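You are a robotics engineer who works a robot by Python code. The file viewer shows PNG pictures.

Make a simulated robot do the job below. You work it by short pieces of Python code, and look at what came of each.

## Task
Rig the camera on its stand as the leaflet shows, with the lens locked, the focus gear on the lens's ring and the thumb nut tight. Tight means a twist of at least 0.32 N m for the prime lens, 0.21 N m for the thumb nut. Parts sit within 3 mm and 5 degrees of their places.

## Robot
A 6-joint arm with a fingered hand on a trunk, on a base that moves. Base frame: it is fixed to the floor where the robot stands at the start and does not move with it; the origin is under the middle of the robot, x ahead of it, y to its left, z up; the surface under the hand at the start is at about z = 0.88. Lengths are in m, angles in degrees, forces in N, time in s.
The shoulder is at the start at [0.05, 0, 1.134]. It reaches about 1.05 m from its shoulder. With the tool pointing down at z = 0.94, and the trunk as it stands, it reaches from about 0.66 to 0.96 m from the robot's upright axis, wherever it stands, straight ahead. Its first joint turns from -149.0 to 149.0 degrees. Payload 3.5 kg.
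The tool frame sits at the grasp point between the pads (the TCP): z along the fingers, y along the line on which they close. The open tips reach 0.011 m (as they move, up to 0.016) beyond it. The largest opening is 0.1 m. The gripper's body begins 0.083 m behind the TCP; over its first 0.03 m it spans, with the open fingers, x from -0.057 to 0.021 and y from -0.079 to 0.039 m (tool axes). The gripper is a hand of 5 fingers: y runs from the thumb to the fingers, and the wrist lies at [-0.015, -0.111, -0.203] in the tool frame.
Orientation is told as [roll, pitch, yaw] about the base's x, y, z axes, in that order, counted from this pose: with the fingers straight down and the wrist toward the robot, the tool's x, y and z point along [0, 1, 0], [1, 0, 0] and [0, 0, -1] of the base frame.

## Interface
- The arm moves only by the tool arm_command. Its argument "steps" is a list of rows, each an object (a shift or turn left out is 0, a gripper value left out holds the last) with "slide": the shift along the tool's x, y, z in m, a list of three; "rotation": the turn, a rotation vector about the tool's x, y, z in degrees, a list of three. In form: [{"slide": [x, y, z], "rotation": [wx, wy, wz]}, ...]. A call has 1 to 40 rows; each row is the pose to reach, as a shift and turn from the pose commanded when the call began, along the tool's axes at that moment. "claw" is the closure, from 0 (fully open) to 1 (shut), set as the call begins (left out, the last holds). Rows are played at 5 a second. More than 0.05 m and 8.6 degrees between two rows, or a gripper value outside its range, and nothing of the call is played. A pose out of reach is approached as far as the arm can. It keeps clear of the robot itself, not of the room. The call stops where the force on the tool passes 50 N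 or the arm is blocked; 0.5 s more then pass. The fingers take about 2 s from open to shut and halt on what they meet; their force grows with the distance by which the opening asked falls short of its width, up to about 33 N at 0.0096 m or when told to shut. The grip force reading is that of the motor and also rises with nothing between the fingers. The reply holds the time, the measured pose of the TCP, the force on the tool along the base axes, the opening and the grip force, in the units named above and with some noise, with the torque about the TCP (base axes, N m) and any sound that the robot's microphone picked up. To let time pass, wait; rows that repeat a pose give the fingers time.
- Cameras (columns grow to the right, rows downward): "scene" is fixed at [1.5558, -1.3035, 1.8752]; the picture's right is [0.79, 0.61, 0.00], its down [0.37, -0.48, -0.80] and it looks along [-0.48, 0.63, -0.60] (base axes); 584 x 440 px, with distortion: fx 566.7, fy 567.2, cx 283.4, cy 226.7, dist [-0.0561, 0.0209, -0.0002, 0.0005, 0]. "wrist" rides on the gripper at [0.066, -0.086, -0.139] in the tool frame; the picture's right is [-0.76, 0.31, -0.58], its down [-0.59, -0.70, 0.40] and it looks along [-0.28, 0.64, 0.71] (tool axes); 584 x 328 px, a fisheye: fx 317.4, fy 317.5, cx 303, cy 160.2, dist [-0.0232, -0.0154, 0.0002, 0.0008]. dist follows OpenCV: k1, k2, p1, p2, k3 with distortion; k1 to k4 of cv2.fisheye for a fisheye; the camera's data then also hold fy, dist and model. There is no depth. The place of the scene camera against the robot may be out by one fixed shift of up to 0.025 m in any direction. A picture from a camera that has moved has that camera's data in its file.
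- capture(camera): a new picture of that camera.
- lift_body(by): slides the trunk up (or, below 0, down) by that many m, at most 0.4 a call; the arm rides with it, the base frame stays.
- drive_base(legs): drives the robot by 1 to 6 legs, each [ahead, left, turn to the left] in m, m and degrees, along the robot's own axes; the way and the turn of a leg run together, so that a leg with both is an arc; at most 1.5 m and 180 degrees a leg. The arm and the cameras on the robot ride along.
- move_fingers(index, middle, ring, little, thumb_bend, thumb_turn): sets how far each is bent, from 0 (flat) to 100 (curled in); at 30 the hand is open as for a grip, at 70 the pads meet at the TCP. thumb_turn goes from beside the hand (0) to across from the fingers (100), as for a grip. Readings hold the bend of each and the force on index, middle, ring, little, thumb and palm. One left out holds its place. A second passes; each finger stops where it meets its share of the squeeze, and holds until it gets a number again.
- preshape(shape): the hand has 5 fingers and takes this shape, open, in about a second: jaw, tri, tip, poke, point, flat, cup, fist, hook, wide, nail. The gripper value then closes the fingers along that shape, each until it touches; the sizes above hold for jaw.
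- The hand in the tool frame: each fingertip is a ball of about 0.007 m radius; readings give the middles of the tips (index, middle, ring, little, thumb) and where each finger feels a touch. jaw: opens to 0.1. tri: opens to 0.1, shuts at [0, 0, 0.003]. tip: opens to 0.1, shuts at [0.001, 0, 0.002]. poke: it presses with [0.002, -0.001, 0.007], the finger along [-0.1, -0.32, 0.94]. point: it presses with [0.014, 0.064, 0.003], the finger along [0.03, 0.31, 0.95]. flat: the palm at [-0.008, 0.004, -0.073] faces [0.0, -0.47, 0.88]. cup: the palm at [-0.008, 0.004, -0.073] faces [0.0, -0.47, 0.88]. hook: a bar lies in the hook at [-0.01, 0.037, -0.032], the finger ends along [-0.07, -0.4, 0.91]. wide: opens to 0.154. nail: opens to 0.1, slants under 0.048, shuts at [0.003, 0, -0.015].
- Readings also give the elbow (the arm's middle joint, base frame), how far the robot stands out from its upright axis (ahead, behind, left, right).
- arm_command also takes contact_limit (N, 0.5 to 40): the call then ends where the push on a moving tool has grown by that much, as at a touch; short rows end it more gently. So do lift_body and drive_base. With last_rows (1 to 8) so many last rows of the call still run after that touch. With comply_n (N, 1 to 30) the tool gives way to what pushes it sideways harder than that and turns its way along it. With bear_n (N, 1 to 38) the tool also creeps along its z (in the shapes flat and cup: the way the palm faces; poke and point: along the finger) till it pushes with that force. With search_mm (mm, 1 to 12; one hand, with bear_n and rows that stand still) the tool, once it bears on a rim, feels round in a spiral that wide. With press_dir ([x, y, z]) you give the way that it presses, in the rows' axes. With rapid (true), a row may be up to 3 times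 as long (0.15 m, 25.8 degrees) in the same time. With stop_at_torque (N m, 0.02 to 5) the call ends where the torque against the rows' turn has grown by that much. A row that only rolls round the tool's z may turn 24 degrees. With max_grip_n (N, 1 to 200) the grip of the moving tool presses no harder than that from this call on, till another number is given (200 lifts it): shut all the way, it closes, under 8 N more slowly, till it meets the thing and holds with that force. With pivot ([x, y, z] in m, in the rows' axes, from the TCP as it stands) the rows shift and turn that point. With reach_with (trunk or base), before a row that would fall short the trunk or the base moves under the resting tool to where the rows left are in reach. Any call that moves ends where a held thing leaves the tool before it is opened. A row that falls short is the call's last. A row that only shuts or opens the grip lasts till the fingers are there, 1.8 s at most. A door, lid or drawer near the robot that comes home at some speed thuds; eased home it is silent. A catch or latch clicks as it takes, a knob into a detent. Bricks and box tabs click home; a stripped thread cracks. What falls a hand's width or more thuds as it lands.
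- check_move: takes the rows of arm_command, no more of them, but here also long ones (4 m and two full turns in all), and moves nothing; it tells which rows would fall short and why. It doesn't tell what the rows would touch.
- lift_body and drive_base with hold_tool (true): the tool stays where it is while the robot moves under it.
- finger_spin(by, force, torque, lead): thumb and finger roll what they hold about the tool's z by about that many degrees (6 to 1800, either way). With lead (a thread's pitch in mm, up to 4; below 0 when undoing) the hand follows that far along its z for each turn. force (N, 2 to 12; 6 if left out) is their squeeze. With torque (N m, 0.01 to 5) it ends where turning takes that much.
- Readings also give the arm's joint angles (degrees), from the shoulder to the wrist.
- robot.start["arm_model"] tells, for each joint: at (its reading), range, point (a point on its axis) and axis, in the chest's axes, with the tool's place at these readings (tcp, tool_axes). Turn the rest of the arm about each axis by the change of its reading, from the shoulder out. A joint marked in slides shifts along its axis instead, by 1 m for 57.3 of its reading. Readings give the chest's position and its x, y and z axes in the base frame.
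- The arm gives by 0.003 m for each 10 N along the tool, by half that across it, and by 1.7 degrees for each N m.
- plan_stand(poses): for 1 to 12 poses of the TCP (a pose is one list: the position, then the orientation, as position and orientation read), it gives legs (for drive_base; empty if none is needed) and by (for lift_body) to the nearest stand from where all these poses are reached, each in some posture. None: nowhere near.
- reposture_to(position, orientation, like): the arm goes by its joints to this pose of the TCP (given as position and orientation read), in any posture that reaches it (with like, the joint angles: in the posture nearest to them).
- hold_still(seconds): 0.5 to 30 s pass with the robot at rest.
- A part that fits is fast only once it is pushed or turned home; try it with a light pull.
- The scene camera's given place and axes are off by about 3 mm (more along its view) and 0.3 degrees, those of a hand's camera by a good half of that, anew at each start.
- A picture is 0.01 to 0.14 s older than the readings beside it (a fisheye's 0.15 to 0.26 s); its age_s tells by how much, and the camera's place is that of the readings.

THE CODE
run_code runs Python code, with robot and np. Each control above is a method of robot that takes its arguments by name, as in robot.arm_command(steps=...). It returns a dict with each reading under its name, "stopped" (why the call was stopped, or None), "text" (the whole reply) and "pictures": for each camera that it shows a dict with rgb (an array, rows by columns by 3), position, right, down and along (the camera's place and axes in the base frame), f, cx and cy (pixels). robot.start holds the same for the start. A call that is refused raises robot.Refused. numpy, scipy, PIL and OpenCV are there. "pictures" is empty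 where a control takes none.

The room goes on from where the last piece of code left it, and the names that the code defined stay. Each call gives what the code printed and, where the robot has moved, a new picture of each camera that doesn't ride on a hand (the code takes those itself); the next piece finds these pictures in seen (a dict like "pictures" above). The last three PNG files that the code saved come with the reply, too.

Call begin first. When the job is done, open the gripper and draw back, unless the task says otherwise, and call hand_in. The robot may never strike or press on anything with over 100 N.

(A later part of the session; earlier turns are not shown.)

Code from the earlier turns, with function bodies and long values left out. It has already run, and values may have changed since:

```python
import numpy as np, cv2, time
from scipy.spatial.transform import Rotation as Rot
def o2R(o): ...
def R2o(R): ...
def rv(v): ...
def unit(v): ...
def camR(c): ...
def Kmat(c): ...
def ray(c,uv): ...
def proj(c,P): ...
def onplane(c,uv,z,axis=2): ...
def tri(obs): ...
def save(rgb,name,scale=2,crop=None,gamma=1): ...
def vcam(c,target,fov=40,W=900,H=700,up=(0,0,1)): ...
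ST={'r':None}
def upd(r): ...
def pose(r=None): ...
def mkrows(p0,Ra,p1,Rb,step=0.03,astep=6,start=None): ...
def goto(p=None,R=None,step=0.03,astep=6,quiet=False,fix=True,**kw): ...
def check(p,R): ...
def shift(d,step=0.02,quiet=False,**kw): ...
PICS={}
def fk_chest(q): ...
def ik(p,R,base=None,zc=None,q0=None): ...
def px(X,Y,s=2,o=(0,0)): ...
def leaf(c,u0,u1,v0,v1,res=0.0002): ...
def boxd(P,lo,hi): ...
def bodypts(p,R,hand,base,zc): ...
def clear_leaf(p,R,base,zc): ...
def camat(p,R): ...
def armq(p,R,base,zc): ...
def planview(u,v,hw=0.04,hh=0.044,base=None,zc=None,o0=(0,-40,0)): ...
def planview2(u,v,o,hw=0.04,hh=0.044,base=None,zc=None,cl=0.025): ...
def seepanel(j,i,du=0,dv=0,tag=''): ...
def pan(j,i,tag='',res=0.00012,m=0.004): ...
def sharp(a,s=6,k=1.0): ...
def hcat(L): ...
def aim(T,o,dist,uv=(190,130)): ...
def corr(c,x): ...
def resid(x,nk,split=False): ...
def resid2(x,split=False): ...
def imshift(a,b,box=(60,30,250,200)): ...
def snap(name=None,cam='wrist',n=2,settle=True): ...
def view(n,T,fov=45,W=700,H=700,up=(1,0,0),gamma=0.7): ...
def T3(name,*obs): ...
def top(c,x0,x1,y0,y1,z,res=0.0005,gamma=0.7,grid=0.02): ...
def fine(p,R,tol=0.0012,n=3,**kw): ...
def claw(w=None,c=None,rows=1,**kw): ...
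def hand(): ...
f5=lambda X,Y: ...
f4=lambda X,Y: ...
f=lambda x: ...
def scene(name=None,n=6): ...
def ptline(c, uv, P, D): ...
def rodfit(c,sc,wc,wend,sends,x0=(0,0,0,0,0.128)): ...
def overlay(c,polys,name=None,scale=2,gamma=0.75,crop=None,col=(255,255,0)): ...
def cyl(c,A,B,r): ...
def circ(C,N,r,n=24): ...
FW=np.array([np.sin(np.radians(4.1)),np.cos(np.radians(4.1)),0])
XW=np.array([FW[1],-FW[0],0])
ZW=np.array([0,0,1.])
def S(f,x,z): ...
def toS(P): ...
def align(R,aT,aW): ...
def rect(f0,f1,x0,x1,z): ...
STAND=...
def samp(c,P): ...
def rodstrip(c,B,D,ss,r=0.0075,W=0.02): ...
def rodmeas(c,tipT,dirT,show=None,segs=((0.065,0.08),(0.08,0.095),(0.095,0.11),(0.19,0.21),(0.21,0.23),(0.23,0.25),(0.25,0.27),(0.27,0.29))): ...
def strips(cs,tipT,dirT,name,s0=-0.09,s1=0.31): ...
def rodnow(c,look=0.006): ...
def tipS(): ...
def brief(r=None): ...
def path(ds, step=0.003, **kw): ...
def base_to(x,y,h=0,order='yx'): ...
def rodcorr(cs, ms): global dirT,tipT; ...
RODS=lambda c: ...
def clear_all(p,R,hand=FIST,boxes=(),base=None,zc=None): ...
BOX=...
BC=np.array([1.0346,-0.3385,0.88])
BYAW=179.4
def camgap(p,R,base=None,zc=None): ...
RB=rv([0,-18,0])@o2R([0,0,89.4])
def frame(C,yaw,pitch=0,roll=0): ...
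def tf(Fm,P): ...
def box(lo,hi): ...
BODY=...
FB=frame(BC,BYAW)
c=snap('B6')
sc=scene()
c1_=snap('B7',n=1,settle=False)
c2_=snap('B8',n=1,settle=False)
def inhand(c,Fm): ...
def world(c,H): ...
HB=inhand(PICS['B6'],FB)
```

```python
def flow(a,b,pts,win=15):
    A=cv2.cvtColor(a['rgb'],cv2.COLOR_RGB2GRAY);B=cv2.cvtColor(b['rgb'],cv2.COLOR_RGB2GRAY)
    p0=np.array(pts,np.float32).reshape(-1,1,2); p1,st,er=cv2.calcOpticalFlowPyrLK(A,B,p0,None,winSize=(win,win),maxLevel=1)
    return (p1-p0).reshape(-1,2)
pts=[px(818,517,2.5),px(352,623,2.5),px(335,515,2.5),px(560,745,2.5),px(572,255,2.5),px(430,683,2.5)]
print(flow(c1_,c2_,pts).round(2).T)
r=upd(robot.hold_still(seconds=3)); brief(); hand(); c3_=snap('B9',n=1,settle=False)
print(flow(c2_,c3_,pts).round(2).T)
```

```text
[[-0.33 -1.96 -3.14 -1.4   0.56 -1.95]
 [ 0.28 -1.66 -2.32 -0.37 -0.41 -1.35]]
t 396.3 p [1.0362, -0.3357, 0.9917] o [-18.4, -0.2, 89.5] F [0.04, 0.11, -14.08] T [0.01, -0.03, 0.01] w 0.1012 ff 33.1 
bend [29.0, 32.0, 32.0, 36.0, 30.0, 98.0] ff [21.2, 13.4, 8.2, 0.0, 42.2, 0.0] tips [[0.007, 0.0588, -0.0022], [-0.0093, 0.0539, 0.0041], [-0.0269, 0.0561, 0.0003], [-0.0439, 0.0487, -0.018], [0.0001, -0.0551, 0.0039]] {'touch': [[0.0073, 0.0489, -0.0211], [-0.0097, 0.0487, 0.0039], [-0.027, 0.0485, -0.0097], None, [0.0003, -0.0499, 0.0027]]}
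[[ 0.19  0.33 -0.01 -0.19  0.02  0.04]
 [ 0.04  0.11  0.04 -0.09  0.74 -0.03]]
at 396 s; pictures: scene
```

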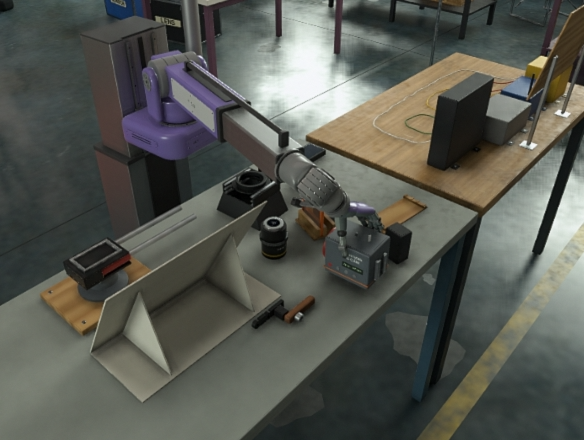

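```python
p,R=pose()
goto([1.036,-0.336,1.05],R,step=0.008)
goto([1.036,-0.325,1.10],rv([0,0,-45])@R,step=0.01,astep=3)
goto([1.03,-0.28,1.18],rv([0,0,-93.5])@R,step=0.01,astep=3); hand(); print(ST['r']['joint angles'])
c4_=snap('B10',n=1); print(flow(c3_,c4_,pts).round(2).T)
overlay(c4_,[tf(world(c4_,HB),P) for P in BODY],'w1.png',2.5)
```

```text
t 398.2 p [1.0365, -0.3351, 1.0511] o [-18.4, -0.2, 89.5] F [-0.2, 0.9, -14.7] T [0.0, -0.01, -0.02] w 0.1012 ff 33.0 
t 401.8 p [1.0348, -0.327, 1.1003] o [-18.1, -0.2, 44.3] F [-0.6, -0.2, -14.1] T [0.02, -0.03, -0.01] w 0.1012 ff 32.9 
t 405.6 p [1.0307, -0.2791, 1.1793] o [-18.3, -0.5, -3.9] F [0.1, -0.2, -14.1] T [-0.01, 0.01, 0.0] w 0.1011 ff 32.9 
bend [29.0, 33.0, 32.0, 36.0, 30.0, 98.0] ff [18.1, 13.7, 10.8, 0.1, 42.1, 0.0] tips [[0.007, 0.0588, -0.0022], [-0.0111, 0.0544, 0.0039], [-0.0264, 0.0559, -0.0003], [-0.0439, 0.0487, -0.018], [0.0006, -0.0551, 0.0042]] {'touch': [[0.0085, 0.0488, -0.0199], [-0.0103, 0.0491, 0.0042], [-0.0269, 0.0484, -0.0091], None, [0.0007, -0.0509, 0.0031]]}
[-0.4, 105.7, 0.0, 8.7, -18.1, -68.5, -1.5]
[[ -73.13  -71.42  185.6   -65.93  -39.27 -188.41]
 [ -57.89   65.2   -59.76  -43.07   39.48  -68.46]]
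at 406 s; pictures: scene, w1.png
```

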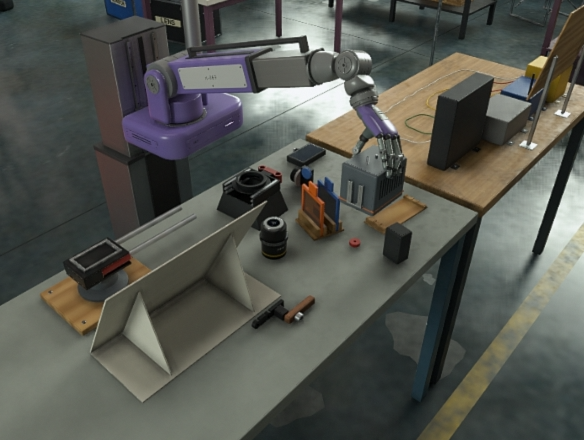

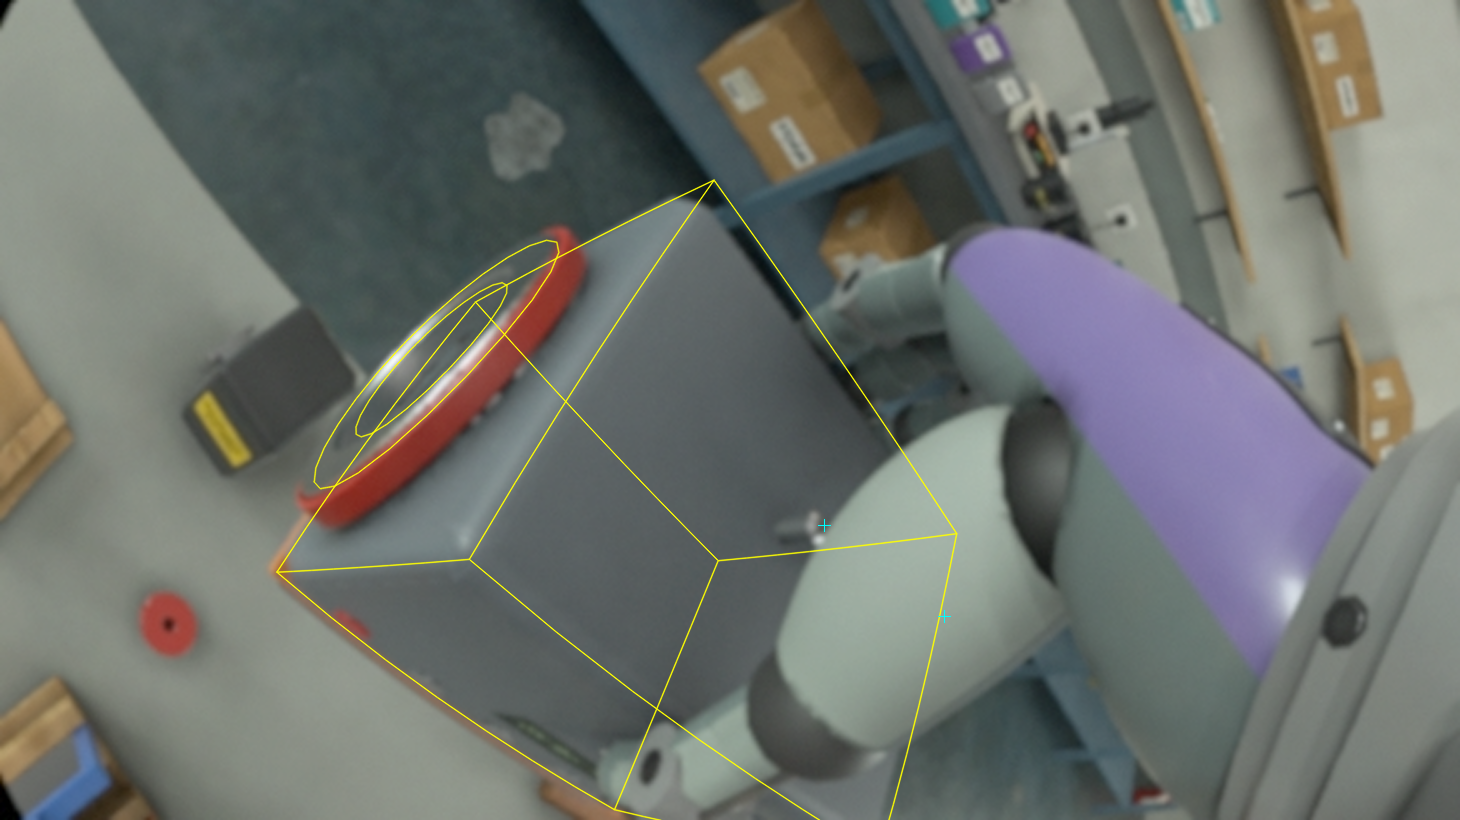

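```python
base_to(-0.22,-0.66,order='xy'); hand()
def objpose(H): return world(pose(),H)
def place(H,Fm):
    # tool pose that puts the held thing (H in tool) at frame Fm
    R=Fm[1]@H[1].T; return Fm[0]-R@H[0],R
FBt=lambda z: frame(S(0,0,z),90-4.1)
p,R=place(HB,FBt(1.03)); goto(p+[0,0,0.03],R,step=0.01,quiet=True); goto(p,R,step=0.01)
c=snap('B11',n=3); sc=scene('B11s'); sc['tcp']=c['tcp']
overlay(c,[tf(world(c,HB),P) for P in BODY]+STAND,'w1.png',2.5)
overlay(sc,[tf(world(c,HB),P) for P in BODY]+STAND,'w2.png',8,crop=(20,170,160,300))
save(sc['rgb'],'w3.png',8,(20,170,160,300),gamma=0.7)
```

```text
t 411.3 p [0.5616, -0.7274, 1.1784] o [-18.7, -0.3, -4.1] F [-0.7, 0.0, -14.2] T [-0.04, 0.0, -0.01] w 0.1019 ff 32.9 
base [-0.2056, -0.6659, -0.6]
bend [30.0, 33.0, 32.0, 36.0, 30.0, 98.0] ff [17.4, 14.1, 10.4, 0.1, 41.7, 0.0] tips [[0.0071, 0.0578, -0.002], [-0.0099, 0.0542, 0.0045], [-0.0264, 0.0559, -0.0003], [-0.0439, 0.0487, -0.018], [0.0006, -0.0551, 0.0042]] {'touch': [[0.0081, 0.0495, -0.0201], [-0.0096, 0.0495, 0.0038], [-0.0264, 0.049, -0.0086], None, [0.0013, -0.0511, 0.0024]]}
t 413.6 p [0.5658, -0.7612, 1.1308] o [-18.0, -0.2, -3.9] F [-1.1, -1.3, -13.5] T [-0.01, 0.01, 0.02] w 0.1018 ff 33.3
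at 414 s; pictures: scene, w1.png, w2.png, w3.png
```

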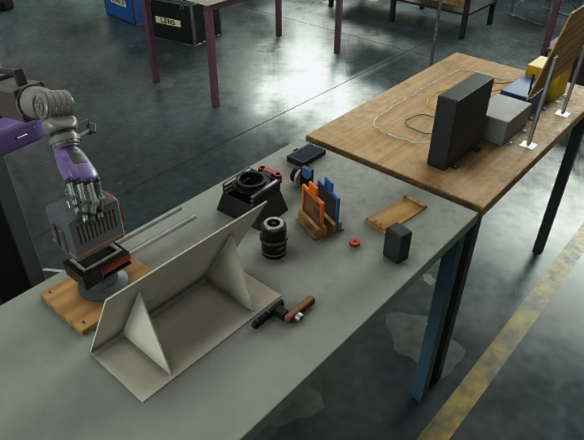

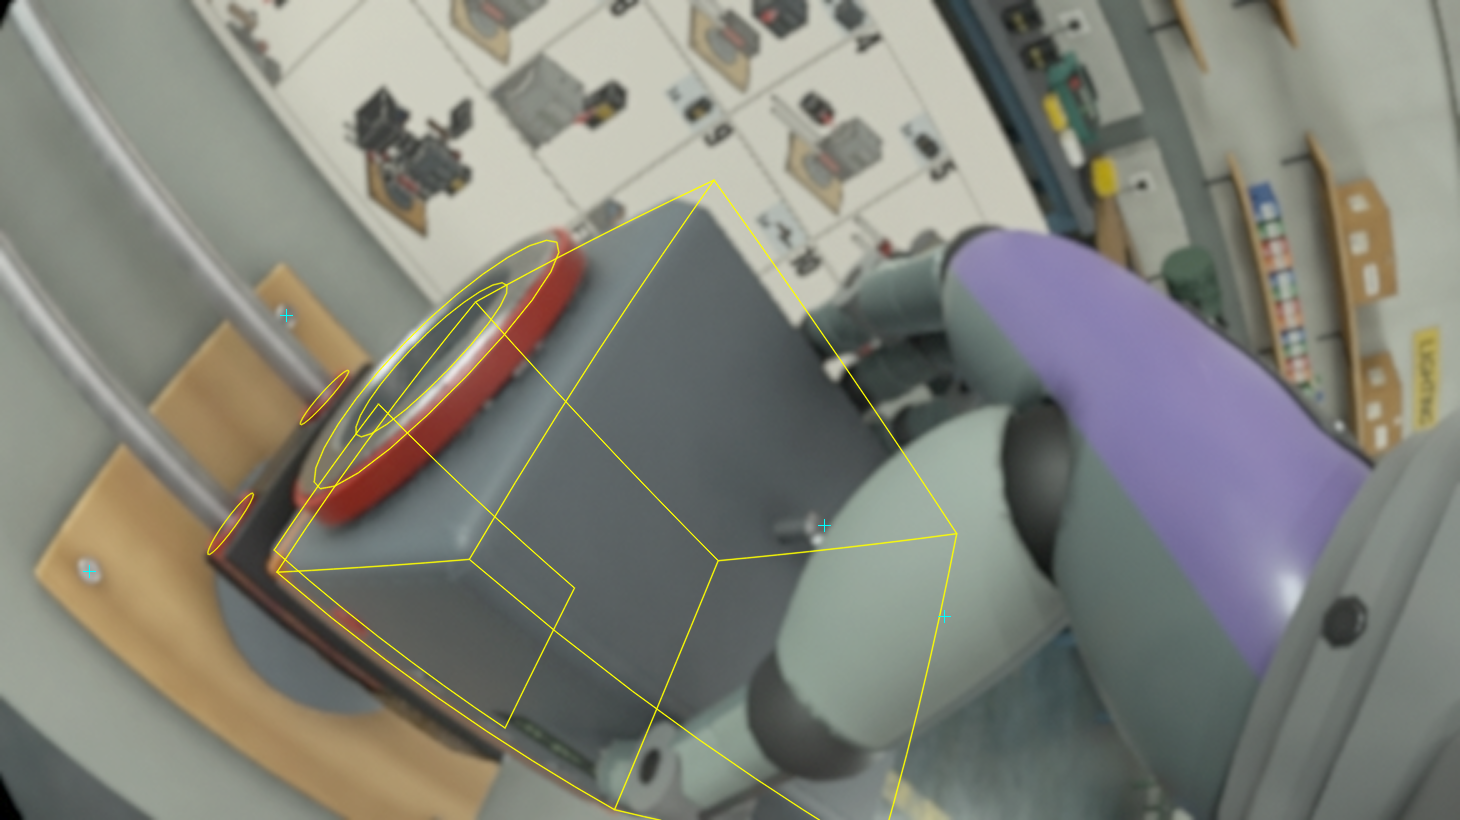

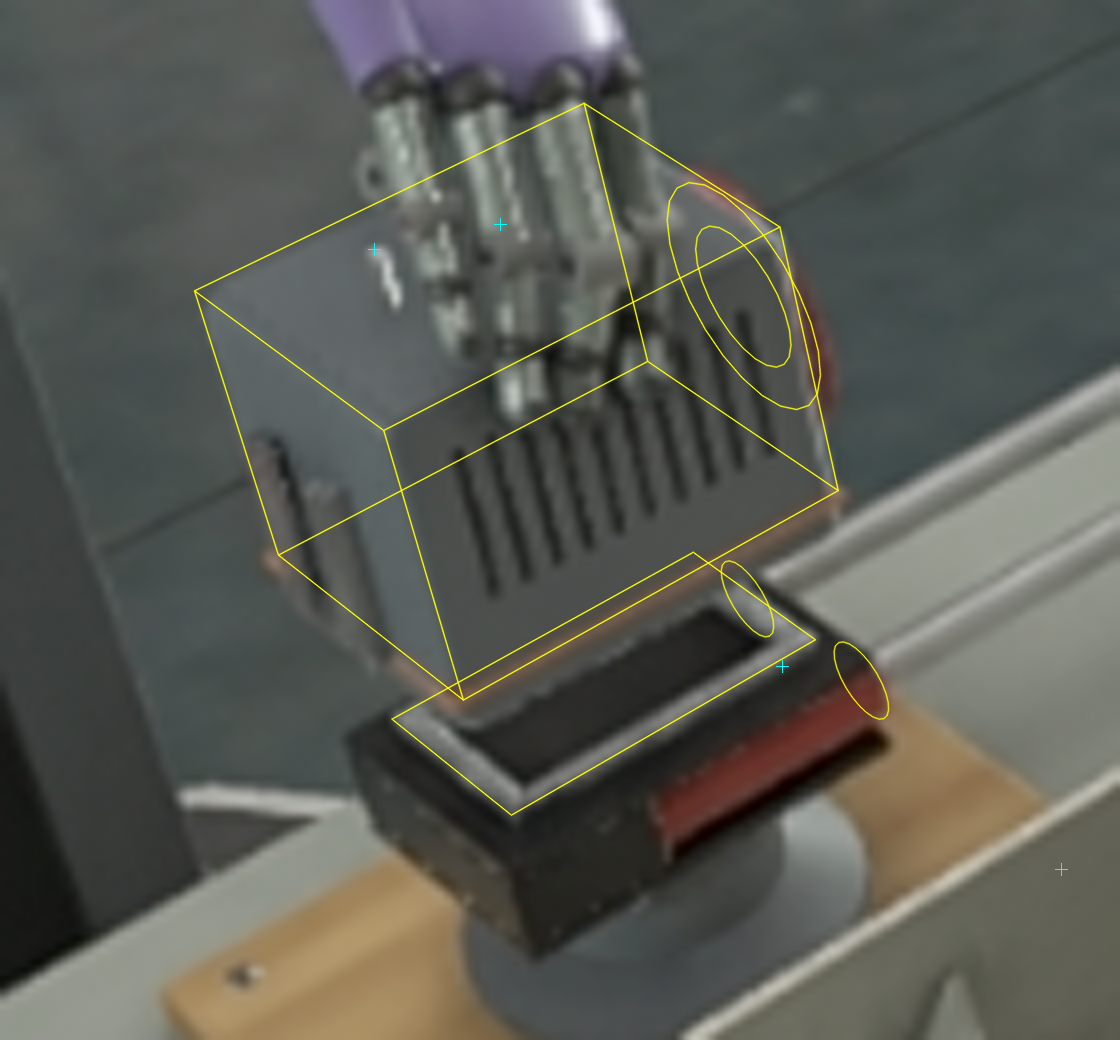

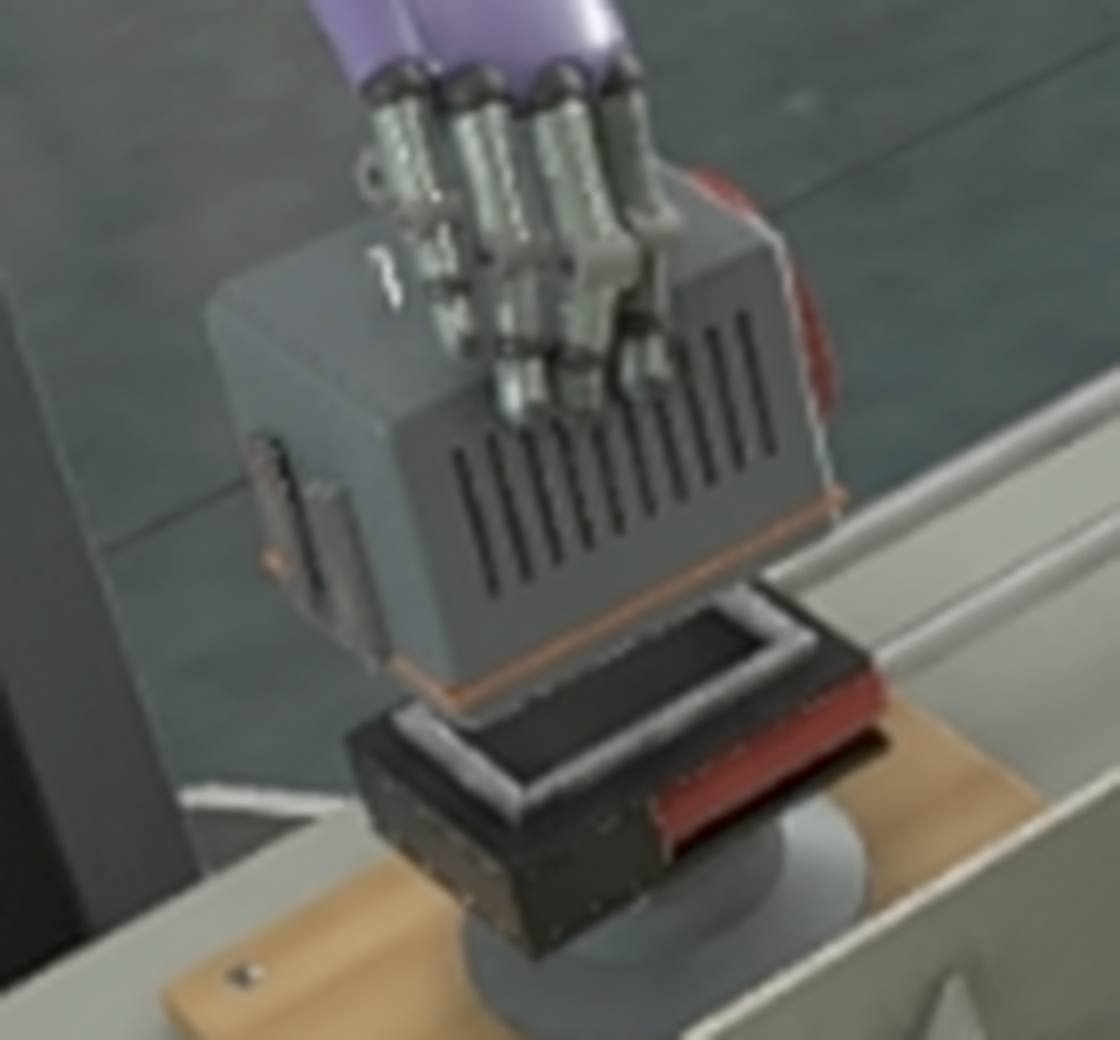

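```python
def oS(H):
    C,R=objpose(H); e=Rot.from_matrix(rv([0,0,90-4.1]).T@R).as_euler('xyz',degrees=True)
    print('obj in stand frame (f,x,z)',toS(C).round(4),'rpy',e.round(2))
p,R=place(HB,FBt(1.006)); fine(p,R,contact_limit=4); oS(HB)
r=shift([0,0,-0.025],step=0.002,contact_limit=6); oS(HB)
upd(robot.hold_still(seconds=0.5)); brief()
```

```text
t 416.9 p [0.5686, -0.7597, 1.1078] o [-18.2, 0.0, -4.0] F [-1.0, 0.7, -13.4] T [0.0, -0.01, 0.03] w 0.1018 ff 33.1 
obj in stand frame (f,x,z) [-0.0005  0.0021  1.0077] rpy [-0.1   0.09 -0.04]
t 418.9 p [0.5686, -0.7585, 1.0991] o [-18.1, -0.1, -4.0] F [-0.3, -1.3, -10.6] T [0.0, -0.11, 0.01] w 0.1018 ff 32.6 STOP:stopped in row 8: the force on the tool changed by as much as was asked; the commanded pose now lies on the ro
obj in stand frame (f,x,z) [0.0009 0.0022 0.999 ] rpy [-0.2  -0.01 -0.04]
t 419.4 p [0.5685, -0.7585, 1.0992] o [-18.1, -0.1, -4.0] F [-0.07, -0.76, -10.99] T [0.02, -0.04, -0.01] w 0.1018 ff 33.0
at 419 s; pictures: scene
```

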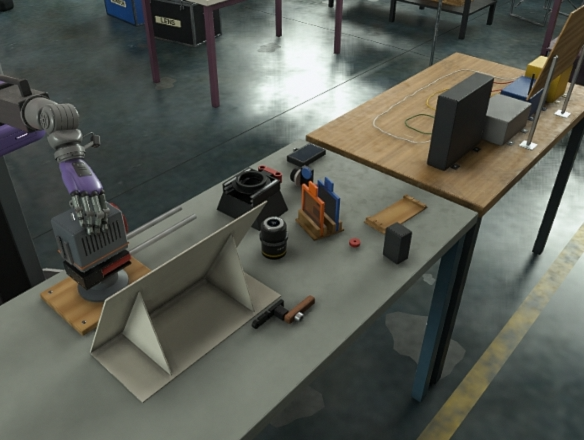

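```python
shift(-XW*0.002-FW*0.0007+ZW*0.0005,step=0.003); oS(HB)
r=shift([0,0,-0.012],step=0.0015,contact_limit=8); oS(HB)
upd(robot.hold_still(seconds=0.5)); brief()
```

```text
t 420.2 p [0.5657, -0.7588, 1.0998] o [-18.2, 0.0, -4.0] F [-1.1, 0.5, -13.0] T [-0.04, -0.02, -0.02] w 0.1018 ff 33.0 
obj in stand frame (f,x,z) [ 0.0002 -0.0009  0.9997] rpy [-0.1   0.09 -0.04]
t 422.4 p [0.5656, -0.7594, 1.0942] o [-18.0, 0.0, -4.0] F [1.2, -0.6, -11.0] T [0.1, 0.0, 0.03] w 0.1018 ff 33.4 STOP:stopped in row 9: the force on the tool changed by as much as was asked; the commanded pose now lies on the ro
obj in stand frame (f,x,z) [-0.0001 -0.0009  0.994 ] rpy [-0.1  -0.11 -0.04]
t 422.9 p [0.5656, -0.7593, 1.0942] o [-18.0, 0.0, -4.0] F [0.97, -0.76, -11.16] T [0.04, -0.03, 0.03] w 0.1018 ff 32.9
at 423 s; pictures: scene
```

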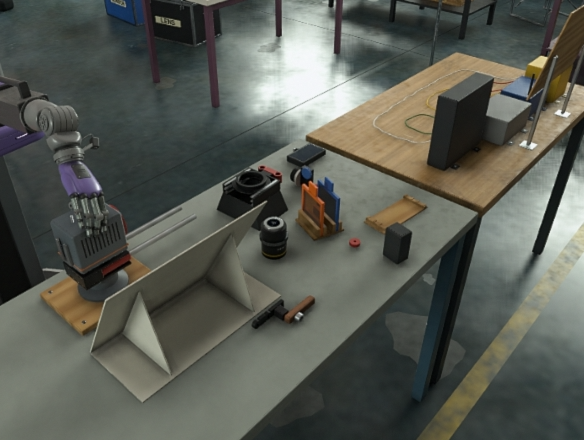

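```python
for i in range(7):
    r=shift([0,0,-0.002],step=0.001,quiet=True); 
    if 'sound' in r['text']: print(r['text'])
    upd(robot.hold_still(seconds=0.5)); brief(); oS(HB)
    if ST['r']['mean force'][2]>12: break
c=snap('B12',n=2); sc=scene('B12s'); sc['tcp']=c['tcp']
overlay(c,[tf(FBt(0.989),P) for P in BODY]+STAND,'w1.png',2.5)
overlay(sc,[tf(FBt(0.989),P) for P in BODY],'w2.png',8,crop=(20,170,160,300))
```

```text
t 424.3 p [0.5654, -0.7595, 1.0912] o [-18.0, 0.2, -4.0] F [0.23, -2.53, -4.78] T [0.09, 0.13, 0.0] w 0.1018 ff 33.2 
obj in stand frame (f,x,z) [-0.0002 -0.0015  0.9911] rpy [ 0.1  -0.11 -0.04]
t 425.5 p [0.565, -0.7591, 1.091] o [-18.0, 0.1, -3.8] F [2.44, -1.12, 1.33] T [0.11, 0.13, 0.07] w 0.1018 ff 32.5 
obj in stand frame (f,x,z) [ 0.0002 -0.0017  0.9909] rpy [ 0.   -0.11  0.16]
t 426.8 p [0.5668, -0.7593, 1.0921] o [-17.9, 0.4, -3.9] F [6.08, -1.22, 4.45] T [0.14, 0.37, 0.01] w 0.1019 ff 32.6 
obj in stand frame (f,x,z) [ 0.0003 -0.0005  0.992 ] rpy [ 0.3  -0.21  0.05]
t 428.0 p [0.5669, -0.759, 1.0918] o [-17.9, 0.6, -4.0] F [8.47, -2.13, 9.57] T [0.16, 0.46, -0.05] w 0.102 ff 33.1 
obj in stand frame (f,x,z) [ 0.0006 -0.0007  0.9917] rpy [ 0.5  -0.21 -0.05]
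t 429.2 p [0.5667, -0.759, 1.0917] o [-17.9, 0.6, -4.0] F [8.3, -1.89, 11.91] T [0.18, 0.47, -0.03] w 0.102 ff 32.7 
obj in stand frame (f,x,z) [ 0.0006 -0.0009  0.9916] rpy [ 0.5  -0.21 -0.05]
t 430.4 p [0.5668, -0.759, 1.0916] o [-18.0, 0.5, -4.0] F [8.09, -1.16, 16.02] T [0.16, 0.5, -0.06] w 0.102 ff 33.1 
obj in stand frame (f,x,z) [ 0.0004 -0.0007  0.9915] rpy [ 0.4  -0.11 -0.05]
at 431 s; pictures: scene, w1.png, w2.png
```

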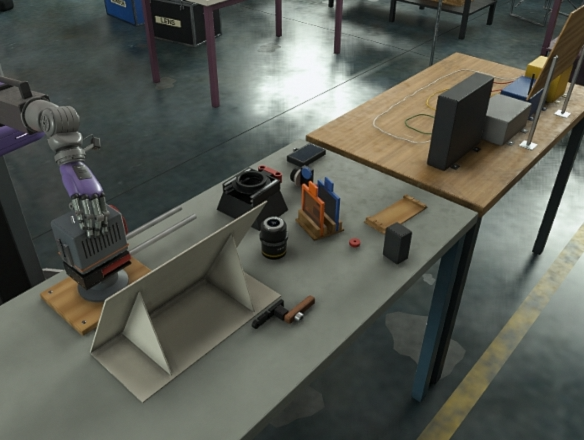

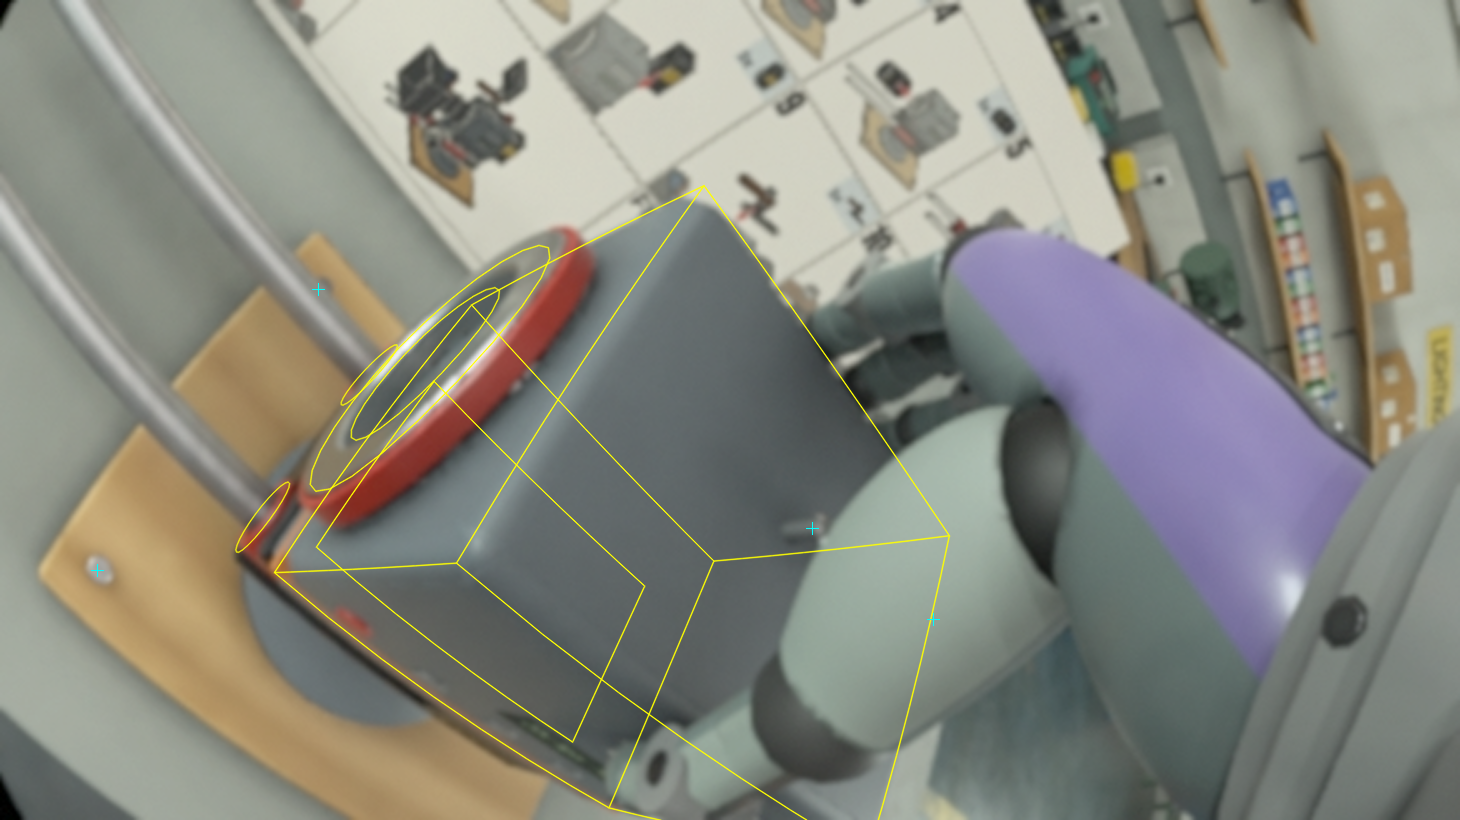

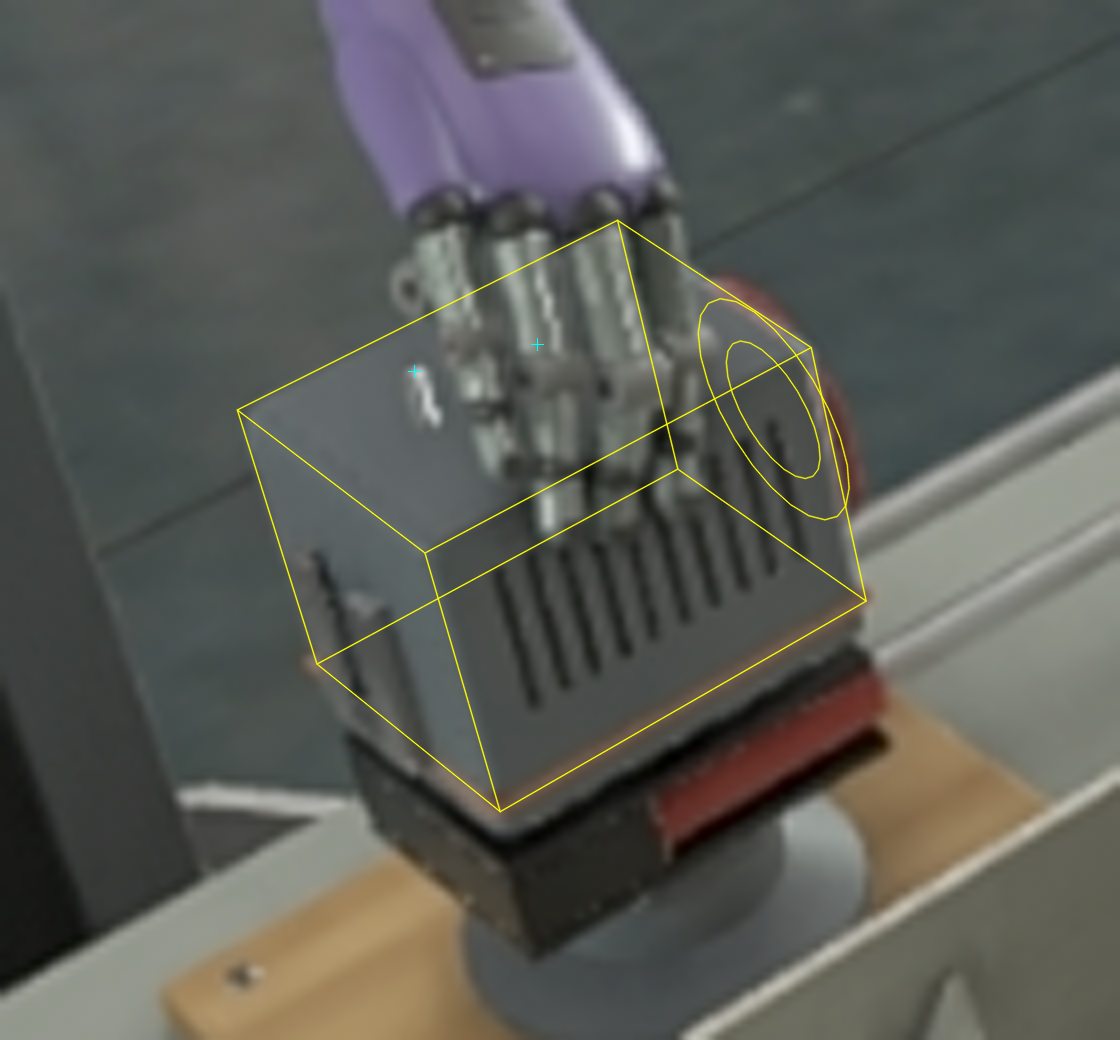

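```python
def relax(axes=(XW,FW),k=0.00015,n=3,tol=1.5,zero=np.zeros(3)):
    for i in range(n):
        Fm=np.array(ST['r'].get('mean force',ST['r']['contact_force']))-zero
        d=sum(a*(Fm@a)*k for a in axes)
        if max(abs(Fm@a) for a in axes)<tol: break
        shift(d,quiet=True); upd(robot.hold_still(seconds=0.5)); brief()
relax(k=0.0003); oS(HB)
for i in range(3):
    r=shift([0,0,-0.002],step=0.001,quiet=True); 
    if 'sound' in r['text']: print(r['text'])
    upd(robot.hold_still(seconds=0.5)); brief(); oS(HB)
    if ST['r']['mean force'][2]>22: break
```

```text
t 431.8 p [0.5669, -0.759, 1.0917] o [-18.0, 0.5, -4.0] F [2.1, -1.63, 15.01] T [0.19, 0.47, -0.03] w 0.102 ff 33.1 
t 432.7 p [0.567, -0.7592, 1.0917] o [-18.0, 0.6, -3.9] F [0.06, -0.6, 14.83] T [0.18, 0.47, 0.07] w 0.102 ff 32.6 
obj in stand frame (f,x,z) [ 0.0002 -0.0006  0.9916] rpy [ 0.5  -0.11  0.05]
t 434.1 p [0.5663, -0.7584, 1.0914] o [-18.0, 0.6, -4.0] F [-1.97, -0.81, 18.31] T [0.19, 0.52, -0.06] w 0.1015 ff 32.4 
obj in stand frame (f,x,z) [ 0.001  -0.0014  0.9913] rpy [ 0.5  -0.11 -0.05]
t 435.4 p [0.567, -0.7579, 1.0907] o [-18.0, 0.6, -4.1] F [-0.74, -1.18, 22.73] T [0.19, 0.55, -0.09] w 0.1014 ff 32.7 
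obj in stand frame (f,x,z) [ 0.0015 -0.0007  0.9906] rpy [ 0.5  -0.11 -0.15]
at 435 s; pictures: scene
```

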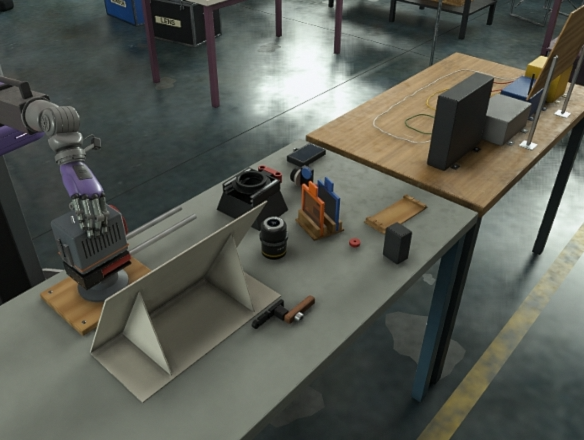

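```python
for i in range(10):
    r=shift([0,0,0.0025],step=0.00125,quiet=True); 
    if 'sound' in r['text']: print(r['text'])
    upd(robot.hold_still(seconds=0.5)); brief()
    z=ST['r']['mean force'][2]
    if z<-18 or pose()[0][2]>1.0955: break
```

```text
t 436.5 p [0.5669, -0.7581, 1.091] o [-18.0, 0.6, -4.1] F [0.24, -0.35, 16.64] T [0.19, 0.52, -0.06] w 0.1014 ff 33.4 
t 437.5 p [0.5668, -0.7583, 1.0912] o [-18.0, 0.7, -4.1] F [-0.29, 0.32, 13.11] T [0.16, 0.49, 0.02] w 0.1014 ff 33.5 
t 438.5 p [0.5671, -0.7586, 1.0909] o [-17.7, 0.7, -4.0] F [-0.92, 0.51, 7.88] T [0.14, 0.45, -0.02] w 0.1014 ff 33.6 
t 439.5 p [0.5671, -0.7588, 1.0911] o [-17.9, 0.7, -4.0] F [-1.45, 0.74, 3.69] T [0.17, 0.44, -0.01] w 0.1014 ff 33.4 
t 440.8 p [0.5678, -0.7588, 1.0916] o [-18.0, 0.8, -3.9] F [-2.65, 1.63, -2.32] T [0.1, 0.38, 0.09] w 0.1012 ff 32.9 
t 442.1 p [0.5679, -0.759, 1.0919] o [-18.0, 0.8, -3.9] F [-2.7, 2.83, -9.55] T [0.06, 0.29, 0.01] w 0.1014 ff 32.5 
t 443.2 p [0.5677, -0.7595, 1.0918] o [-18.0, 0.7, -3.9] F [-1.89, 1.36, -16.45] T [0.07, 0.33, 0.07] w 0.1017 ff 33.3 
t 444.5 p [0.5672, -0.7613, 1.0935] o [-18.3, 0.7, -3.3] F [-3.91, 1.1, -23.35] T [-0.05, 0.34, 0.26] w 0.1015 ff 33.3
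at 444 s; pictures: scene
```

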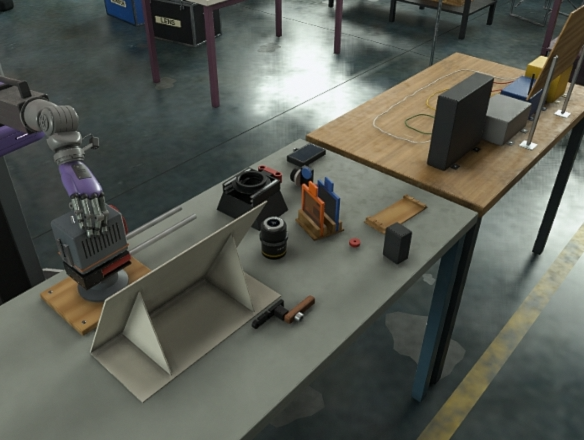

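```python
KNOWN=('stopped','t','position','orientation','contact_force','torque','gripper_width','finger_force','shape','bend','finger forces','fingertips','joint angles','elbow','trunk travel left (down, up)','robot x, y, heading','stands out','chest position','chest axes','pictures','text','touch','mean force',"joints allow a turn about the tool's z of")
def upd(r):
    ST['r']=r
    ex={k:v for k,v in r.items() if k not in KNOWN and not k.startswith('stopped in row')}
    if ex: print('   >>',r['t'],ex)
    odd=[l for l in r['text'].split('\n') if ':' not in l and l.strip()]
    if odd: print('   >>>',odd)
    return r
def brief(r=None):
    r=r or ST['r']
    print('t',r['t'],'p',r['position'],'o',r['orientation'],'F',r.get('mean force',r['contact_force']),'T',r['torque'],'w',r['gripper_width'],'ff',r['finger_force'],'STOP:'+r['stopped'][:100] if r['stopped'] else '')
shift([0,0,-0.007],step=0.002); upd(robot.hold_still(seconds=0.5)); brief()
claw(c=0.15,rows=2)
shift([0,0,0.07],step=0.01,contact_limit=4)
upd(robot.preshape(shape='fist'))
BOX['rig']=([0.50,-0.86,0.8],[0.63,-0.68,1.13]); BOX['rods']=([0.52,-0.70,0.96],[0.63,-0.47,0.98]); del BOX['body']
T=S(0.073,0,1.056)
for o,d,uv in [((-40,0,-60),0.24,(190,110)),((-60,-10,-50),0.22,(190,110)),((-30,-20,-50),0.24,(190,110)),((0,0,-10),0.24,(190,150))]:
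    p=aim(T,o,d,uv); print(o,p,clear_all(p,o,boxes=BOX),ik(p,o),ray(camat(p,o2R(o)),uv))
```

```text
t 445.4 p [0.5678, -0.7612, 1.0925] o [-18.2, 0.6, -3.4] F [-5.4, 0.0, -7.6] T [0.04, 0.44, 0.18] w 0.1015 ff 33.8 
t 445.9 p [0.5678, -0.7611, 1.0925] o [-18.2, 0.6, -3.4] F [-6.13, 0.49, -6.63] T [0.07, 0.36, 0.16] w 0.1015 ff 32.7 
t 448.4 p [0.5663, -0.7615, 1.0935] o [-18.3, 1.0, -3.1] F [0.82, -0.02, -2.55] T [0.01, -0.03, 0.01] w 0.1292 ff 0.0 
t 451.6 p [0.5679, -0.7609, 1.1589] o [-18.2, 0.3, -3.9] F [0.0, 0.1, 0.7] T [-0.01, -0.02, -0.01] w 0.1296 ff 0.1 
(-40, 0, -60) [ 0.5146 -0.6556  1.1522] {'leaf': 0.253, 'table': 0.261, 'batt': 0.547, 'filt': 0.311, 'lens': 0.276, 'matte': 0.257, 'mon': 0.757, 'rig': 0.012, 'rods': 0.161} (array([ -13.8,   98.4,    0. ,   15.2,  -52.4, -113.8,   43.5]), True) [-0.0849 -0.7388 -0.6686]
(-60, -10, -50) [ 0.5247 -0.6491  1.1392] {'leaf': 0.223, 'table': 0.221, 'batt': 0.512, 'filt': 0.259, 'lens': 0.217, 'matte': 0.178, 'mon': 0.687, 'rig': 0.012, 'rods': 0.121} (array([ -17.9,   91.8,    0. ,   16.1,  -72.6, -113. ,   32.2]), True) [-0.0627 -0.9286 -0.3658]
(-30, -20, -50) [ 0.4802 -0.6556  1.1205] {'leaf': 0.292, 'table': 0.217, 'batt': 0.594, 'filt': 0.331, 'lens': 0.302, 'matte': 0.213, 'mon': 0.778, 'rig': 0.012, 'rods': 0.126} (array([-18.9,  94.2,   0. ,   8.6, -64. , -96.1,  56.6]), True) [ 0.2772 -0.8284 -0.4867]
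(0, 0, -10) [ 0.5231 -0.7492  1.1224] {'leaf': 0.254, 'table': 0.251, 'batt': 0.703, 'filt': 0.503, 'lens': 0.398, 'matte': 0.409, 'mon': 0.97, 'rig': 0.001, 'rods': 0.153} (array([  7.1, 101.6,   0. ,   6. ,  -1.6, -64.7,   2.5]), True) [ 0.5128 -0.0746 -0.8553]
at 453 s; pictures: scene
```

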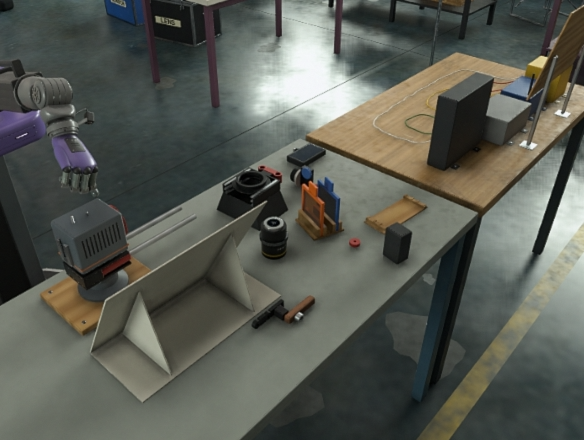

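```python
goto([0.58,-0.80,1.19],[0,12,0],quiet=True); snap('D0',n=3)
goto([0.50,-0.78,1.17],[0,-10,0],quiet=True); snap('D1',n=3)
goto([0.52,-0.66,1.2],[-15,-10,-25],quiet=True)
base_to(-0.2,-0.5)
o=(-35,-15,-50); p=aim(T,o,0.27,(190,110)); print(clear_all(p,o,boxes=BOX),ik(p,o))
goto(p,o,quiet=True); snap('D2',n=3)
o=(-55,-15,-45); p=aim(T,o,0.26,(200,90)); print(clear_all(p,o,boxes=BOX),ik(p,o))
goto(p,o,quiet=True); snap('D3',n=3)
V=[view(f'D{k}',S(0,0,1.09) if k<2 else S(0.05,0,1.06),48,up=(1,0,0) if k==0 else (0,0,1)) for k in range(4)]
def ov(v,polys): return overlay(v,polys,None,1,1)
M=[tf(FBt(0.9905),P) for P in BODY]
save(hcat([ov(v,M) for v in V[:2]]),'w1.png',1);save(hcat([ov(v,M+STAND[1:3]) for v in V[2:4]]),'w2.png',1)
```

```text
t 460.6 p [0.521, -0.5032, 1.2006] o [-14.8, -10.1, -24.9] F [-0.4, 0.0, 0.2] T [0.01, -0.01, 0.02] w 0.0 ff 0.1 
base [-0.2071, -0.507, -1.0]
{'leaf': 0.301, 'table': 0.245, 'batt': 0.581, 'filt': 0.318, 'lens': 0.303, 'matte': 0.218, 'mon': 0.75, 'rig': 0.042, 'rods': 0.152} (array([ -6.9,  97.3,   0. ,   8.7, -61.5, -91.1,  43.2]), True)
{'leaf': 0.275, 'table': 0.227, 'batt': 0.543, 'filt': 0.273, 'lens': 0.255, 'matte': 0.159, 'mon': 0.688, 'rig': 0.05, 'rods': 0.129} (array([ -9.9,  92.4,   0. ,  10.9, -73.6, -97.4,  34. ]), True)
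at 464 s; pictures: scene, w1.png, w2.png
```

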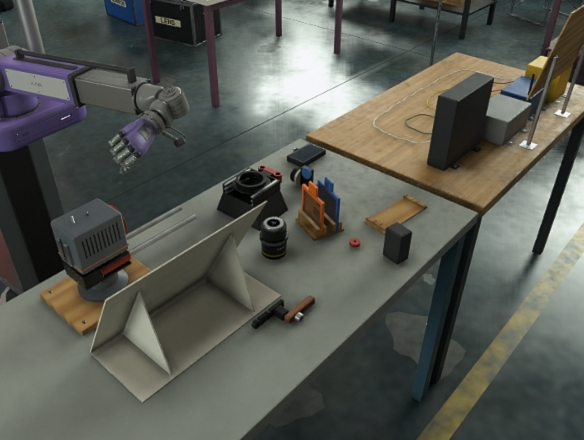

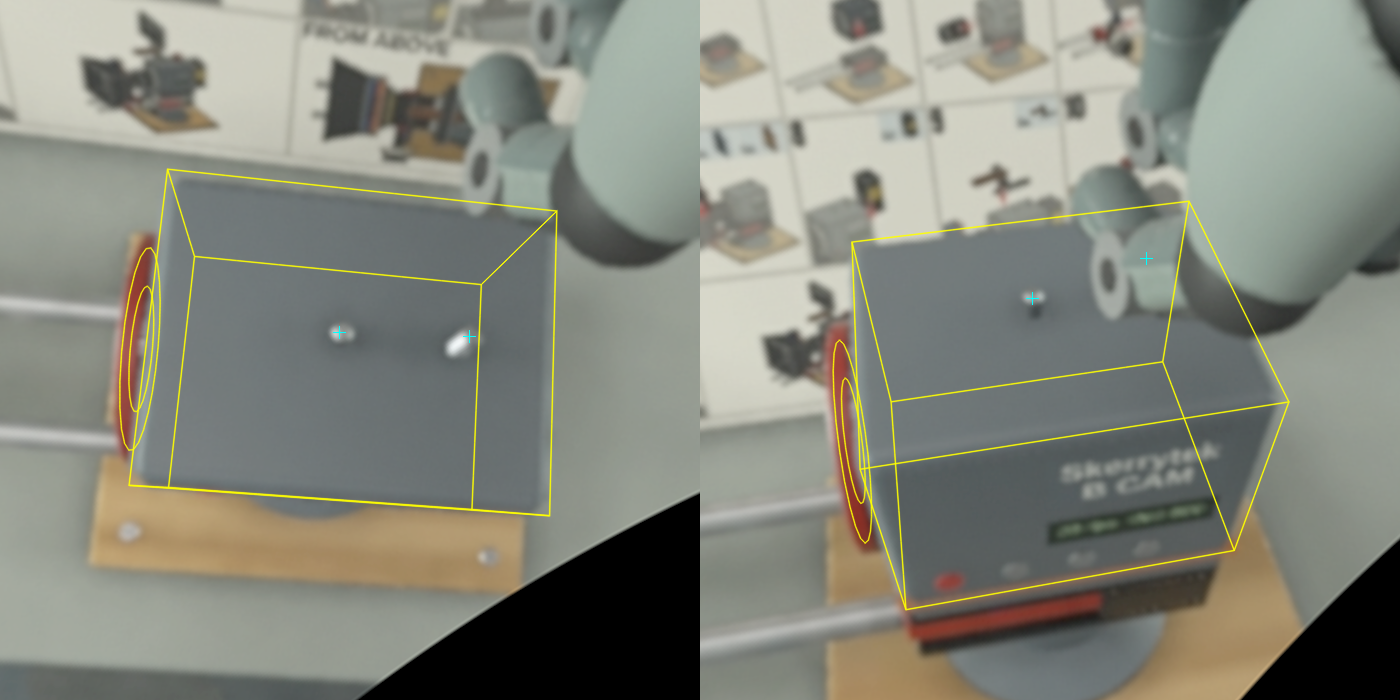

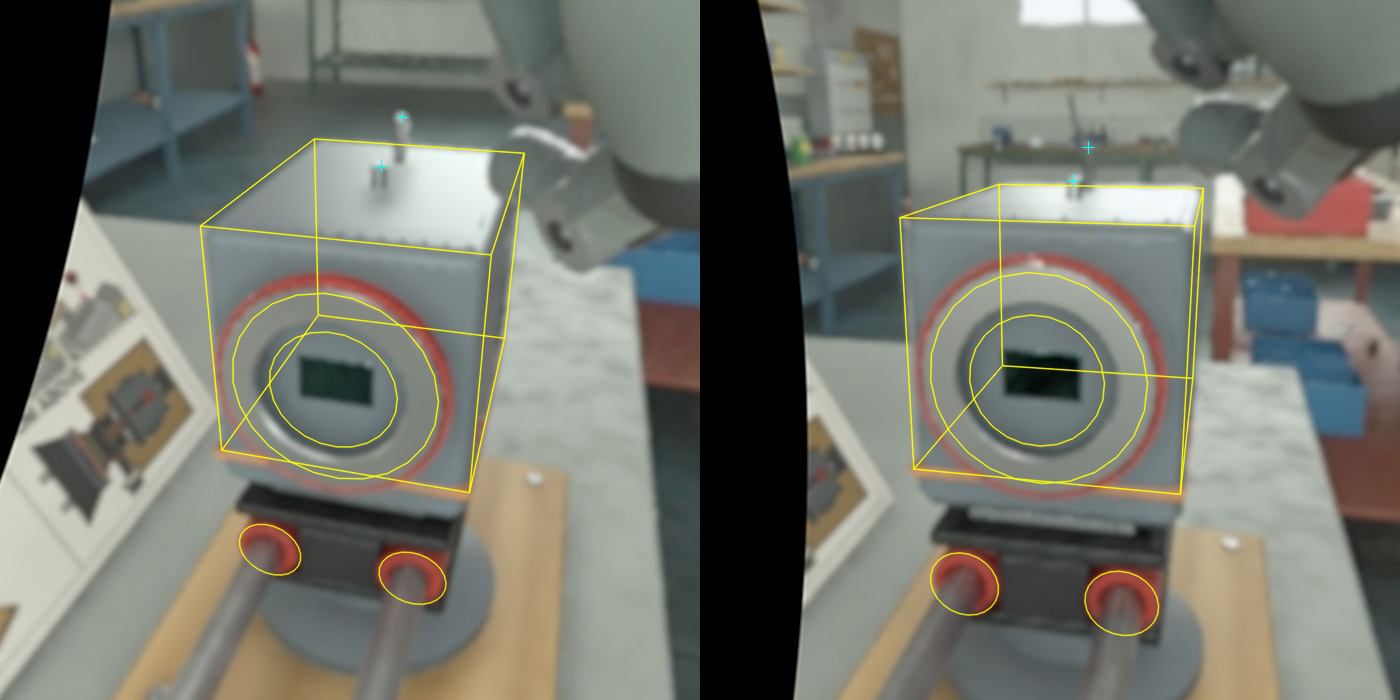

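```python
ZB=0.9905; ZM=1.0553
goto([0.55,-0.50,1.2],[0,0,0],quiet=True)
base_to(-0.02,-0.38)
T=[0.814,-0.386,0.94]
cands=[((0,15,0),0.25,(150,200)),((0,-15,-10),0.25,(190,130)),((-30,0,-40),0.25,(190,130)),((0,-35,-20),0.26,(170,150))]
VB=[]
for o,d,uv in cands:
    p=aim(T,o,d,uv); print(o,p,clear_all(p,o,boxes=BOX),ik(p,o),ray(camat(p,o2R(o)),uv)); VB.append((p,o))
```

```text
t 470.2 p [0.7375, -0.369, 1.2011] o [0.0, -0.3, 0.0] F [-0.7, -0.6, 0.3] T [0.0, 0.02, 0.02] w 0.0 ff 0.0 
base [-0.0197, -0.3741, -0.1]
(0, 15, 0) [ 0.8421 -0.4593  1.0322] {'leaf': -0.002, 'table': 0.151, 'batt': 0.259, 'filt': 0.151, 'lens': 0.058, 'matte': 0.139, 'mon': 0.59, 'rig': 0.184, 'rods': 0.179} (array([  7.3,  93.8,   0. ,  16.4,   2.8, -72. ,  -7.8]), True) [ 0.0823  0.0306 -0.9961]
(0, -15, -10) [ 0.7334 -0.4518  0.9922] {'leaf': 0.045, 'table': 0.107, 'batt': 0.337, 'filt': 0.147, 'lens': 0.032, 'matte': 0.075, 'mon': 0.611, 'rig': 0.18, 'rods': 0.041} (array([  6.5,  85.1,   0. ,   4. ,  -4.9, -33.2,   6.1]), True) [ 0.7518 -0.0791 -0.6547]
(-30, 0, -40) [ 0.752  -0.3787  1.0383] {'leaf': 0.101, 'table': 0.152, 'batt': 0.279, 'filt': 0.059, 'lens': 0.052, 'matte': 0.053, 'mon': 0.431, 'rig': 0.27, 'rods': 0.141} (array([-11.2,  91.2,   0. ,  13. , -46.1, -87. ,  41.6]), True) [ 0.1916 -0.6413 -0.743 ]
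(0, -35, -20) [ 0.7087 -0.436   0.99  ] {'leaf': 0.085, 'table': 0.087, 'batt': 0.357, 'filt': 0.14, 'lens': 0.051, 'matte': 0.04, 'mon': 0.59, 'rig': 0.199, 'rods': 0.013} (array([  0.3,  76.6,   0. ,   0.7, -73.7, -19.4,  79. ]), True) [ 0.8659 -0.2438 -0.4367]
at 470 s; pictures: scene
```

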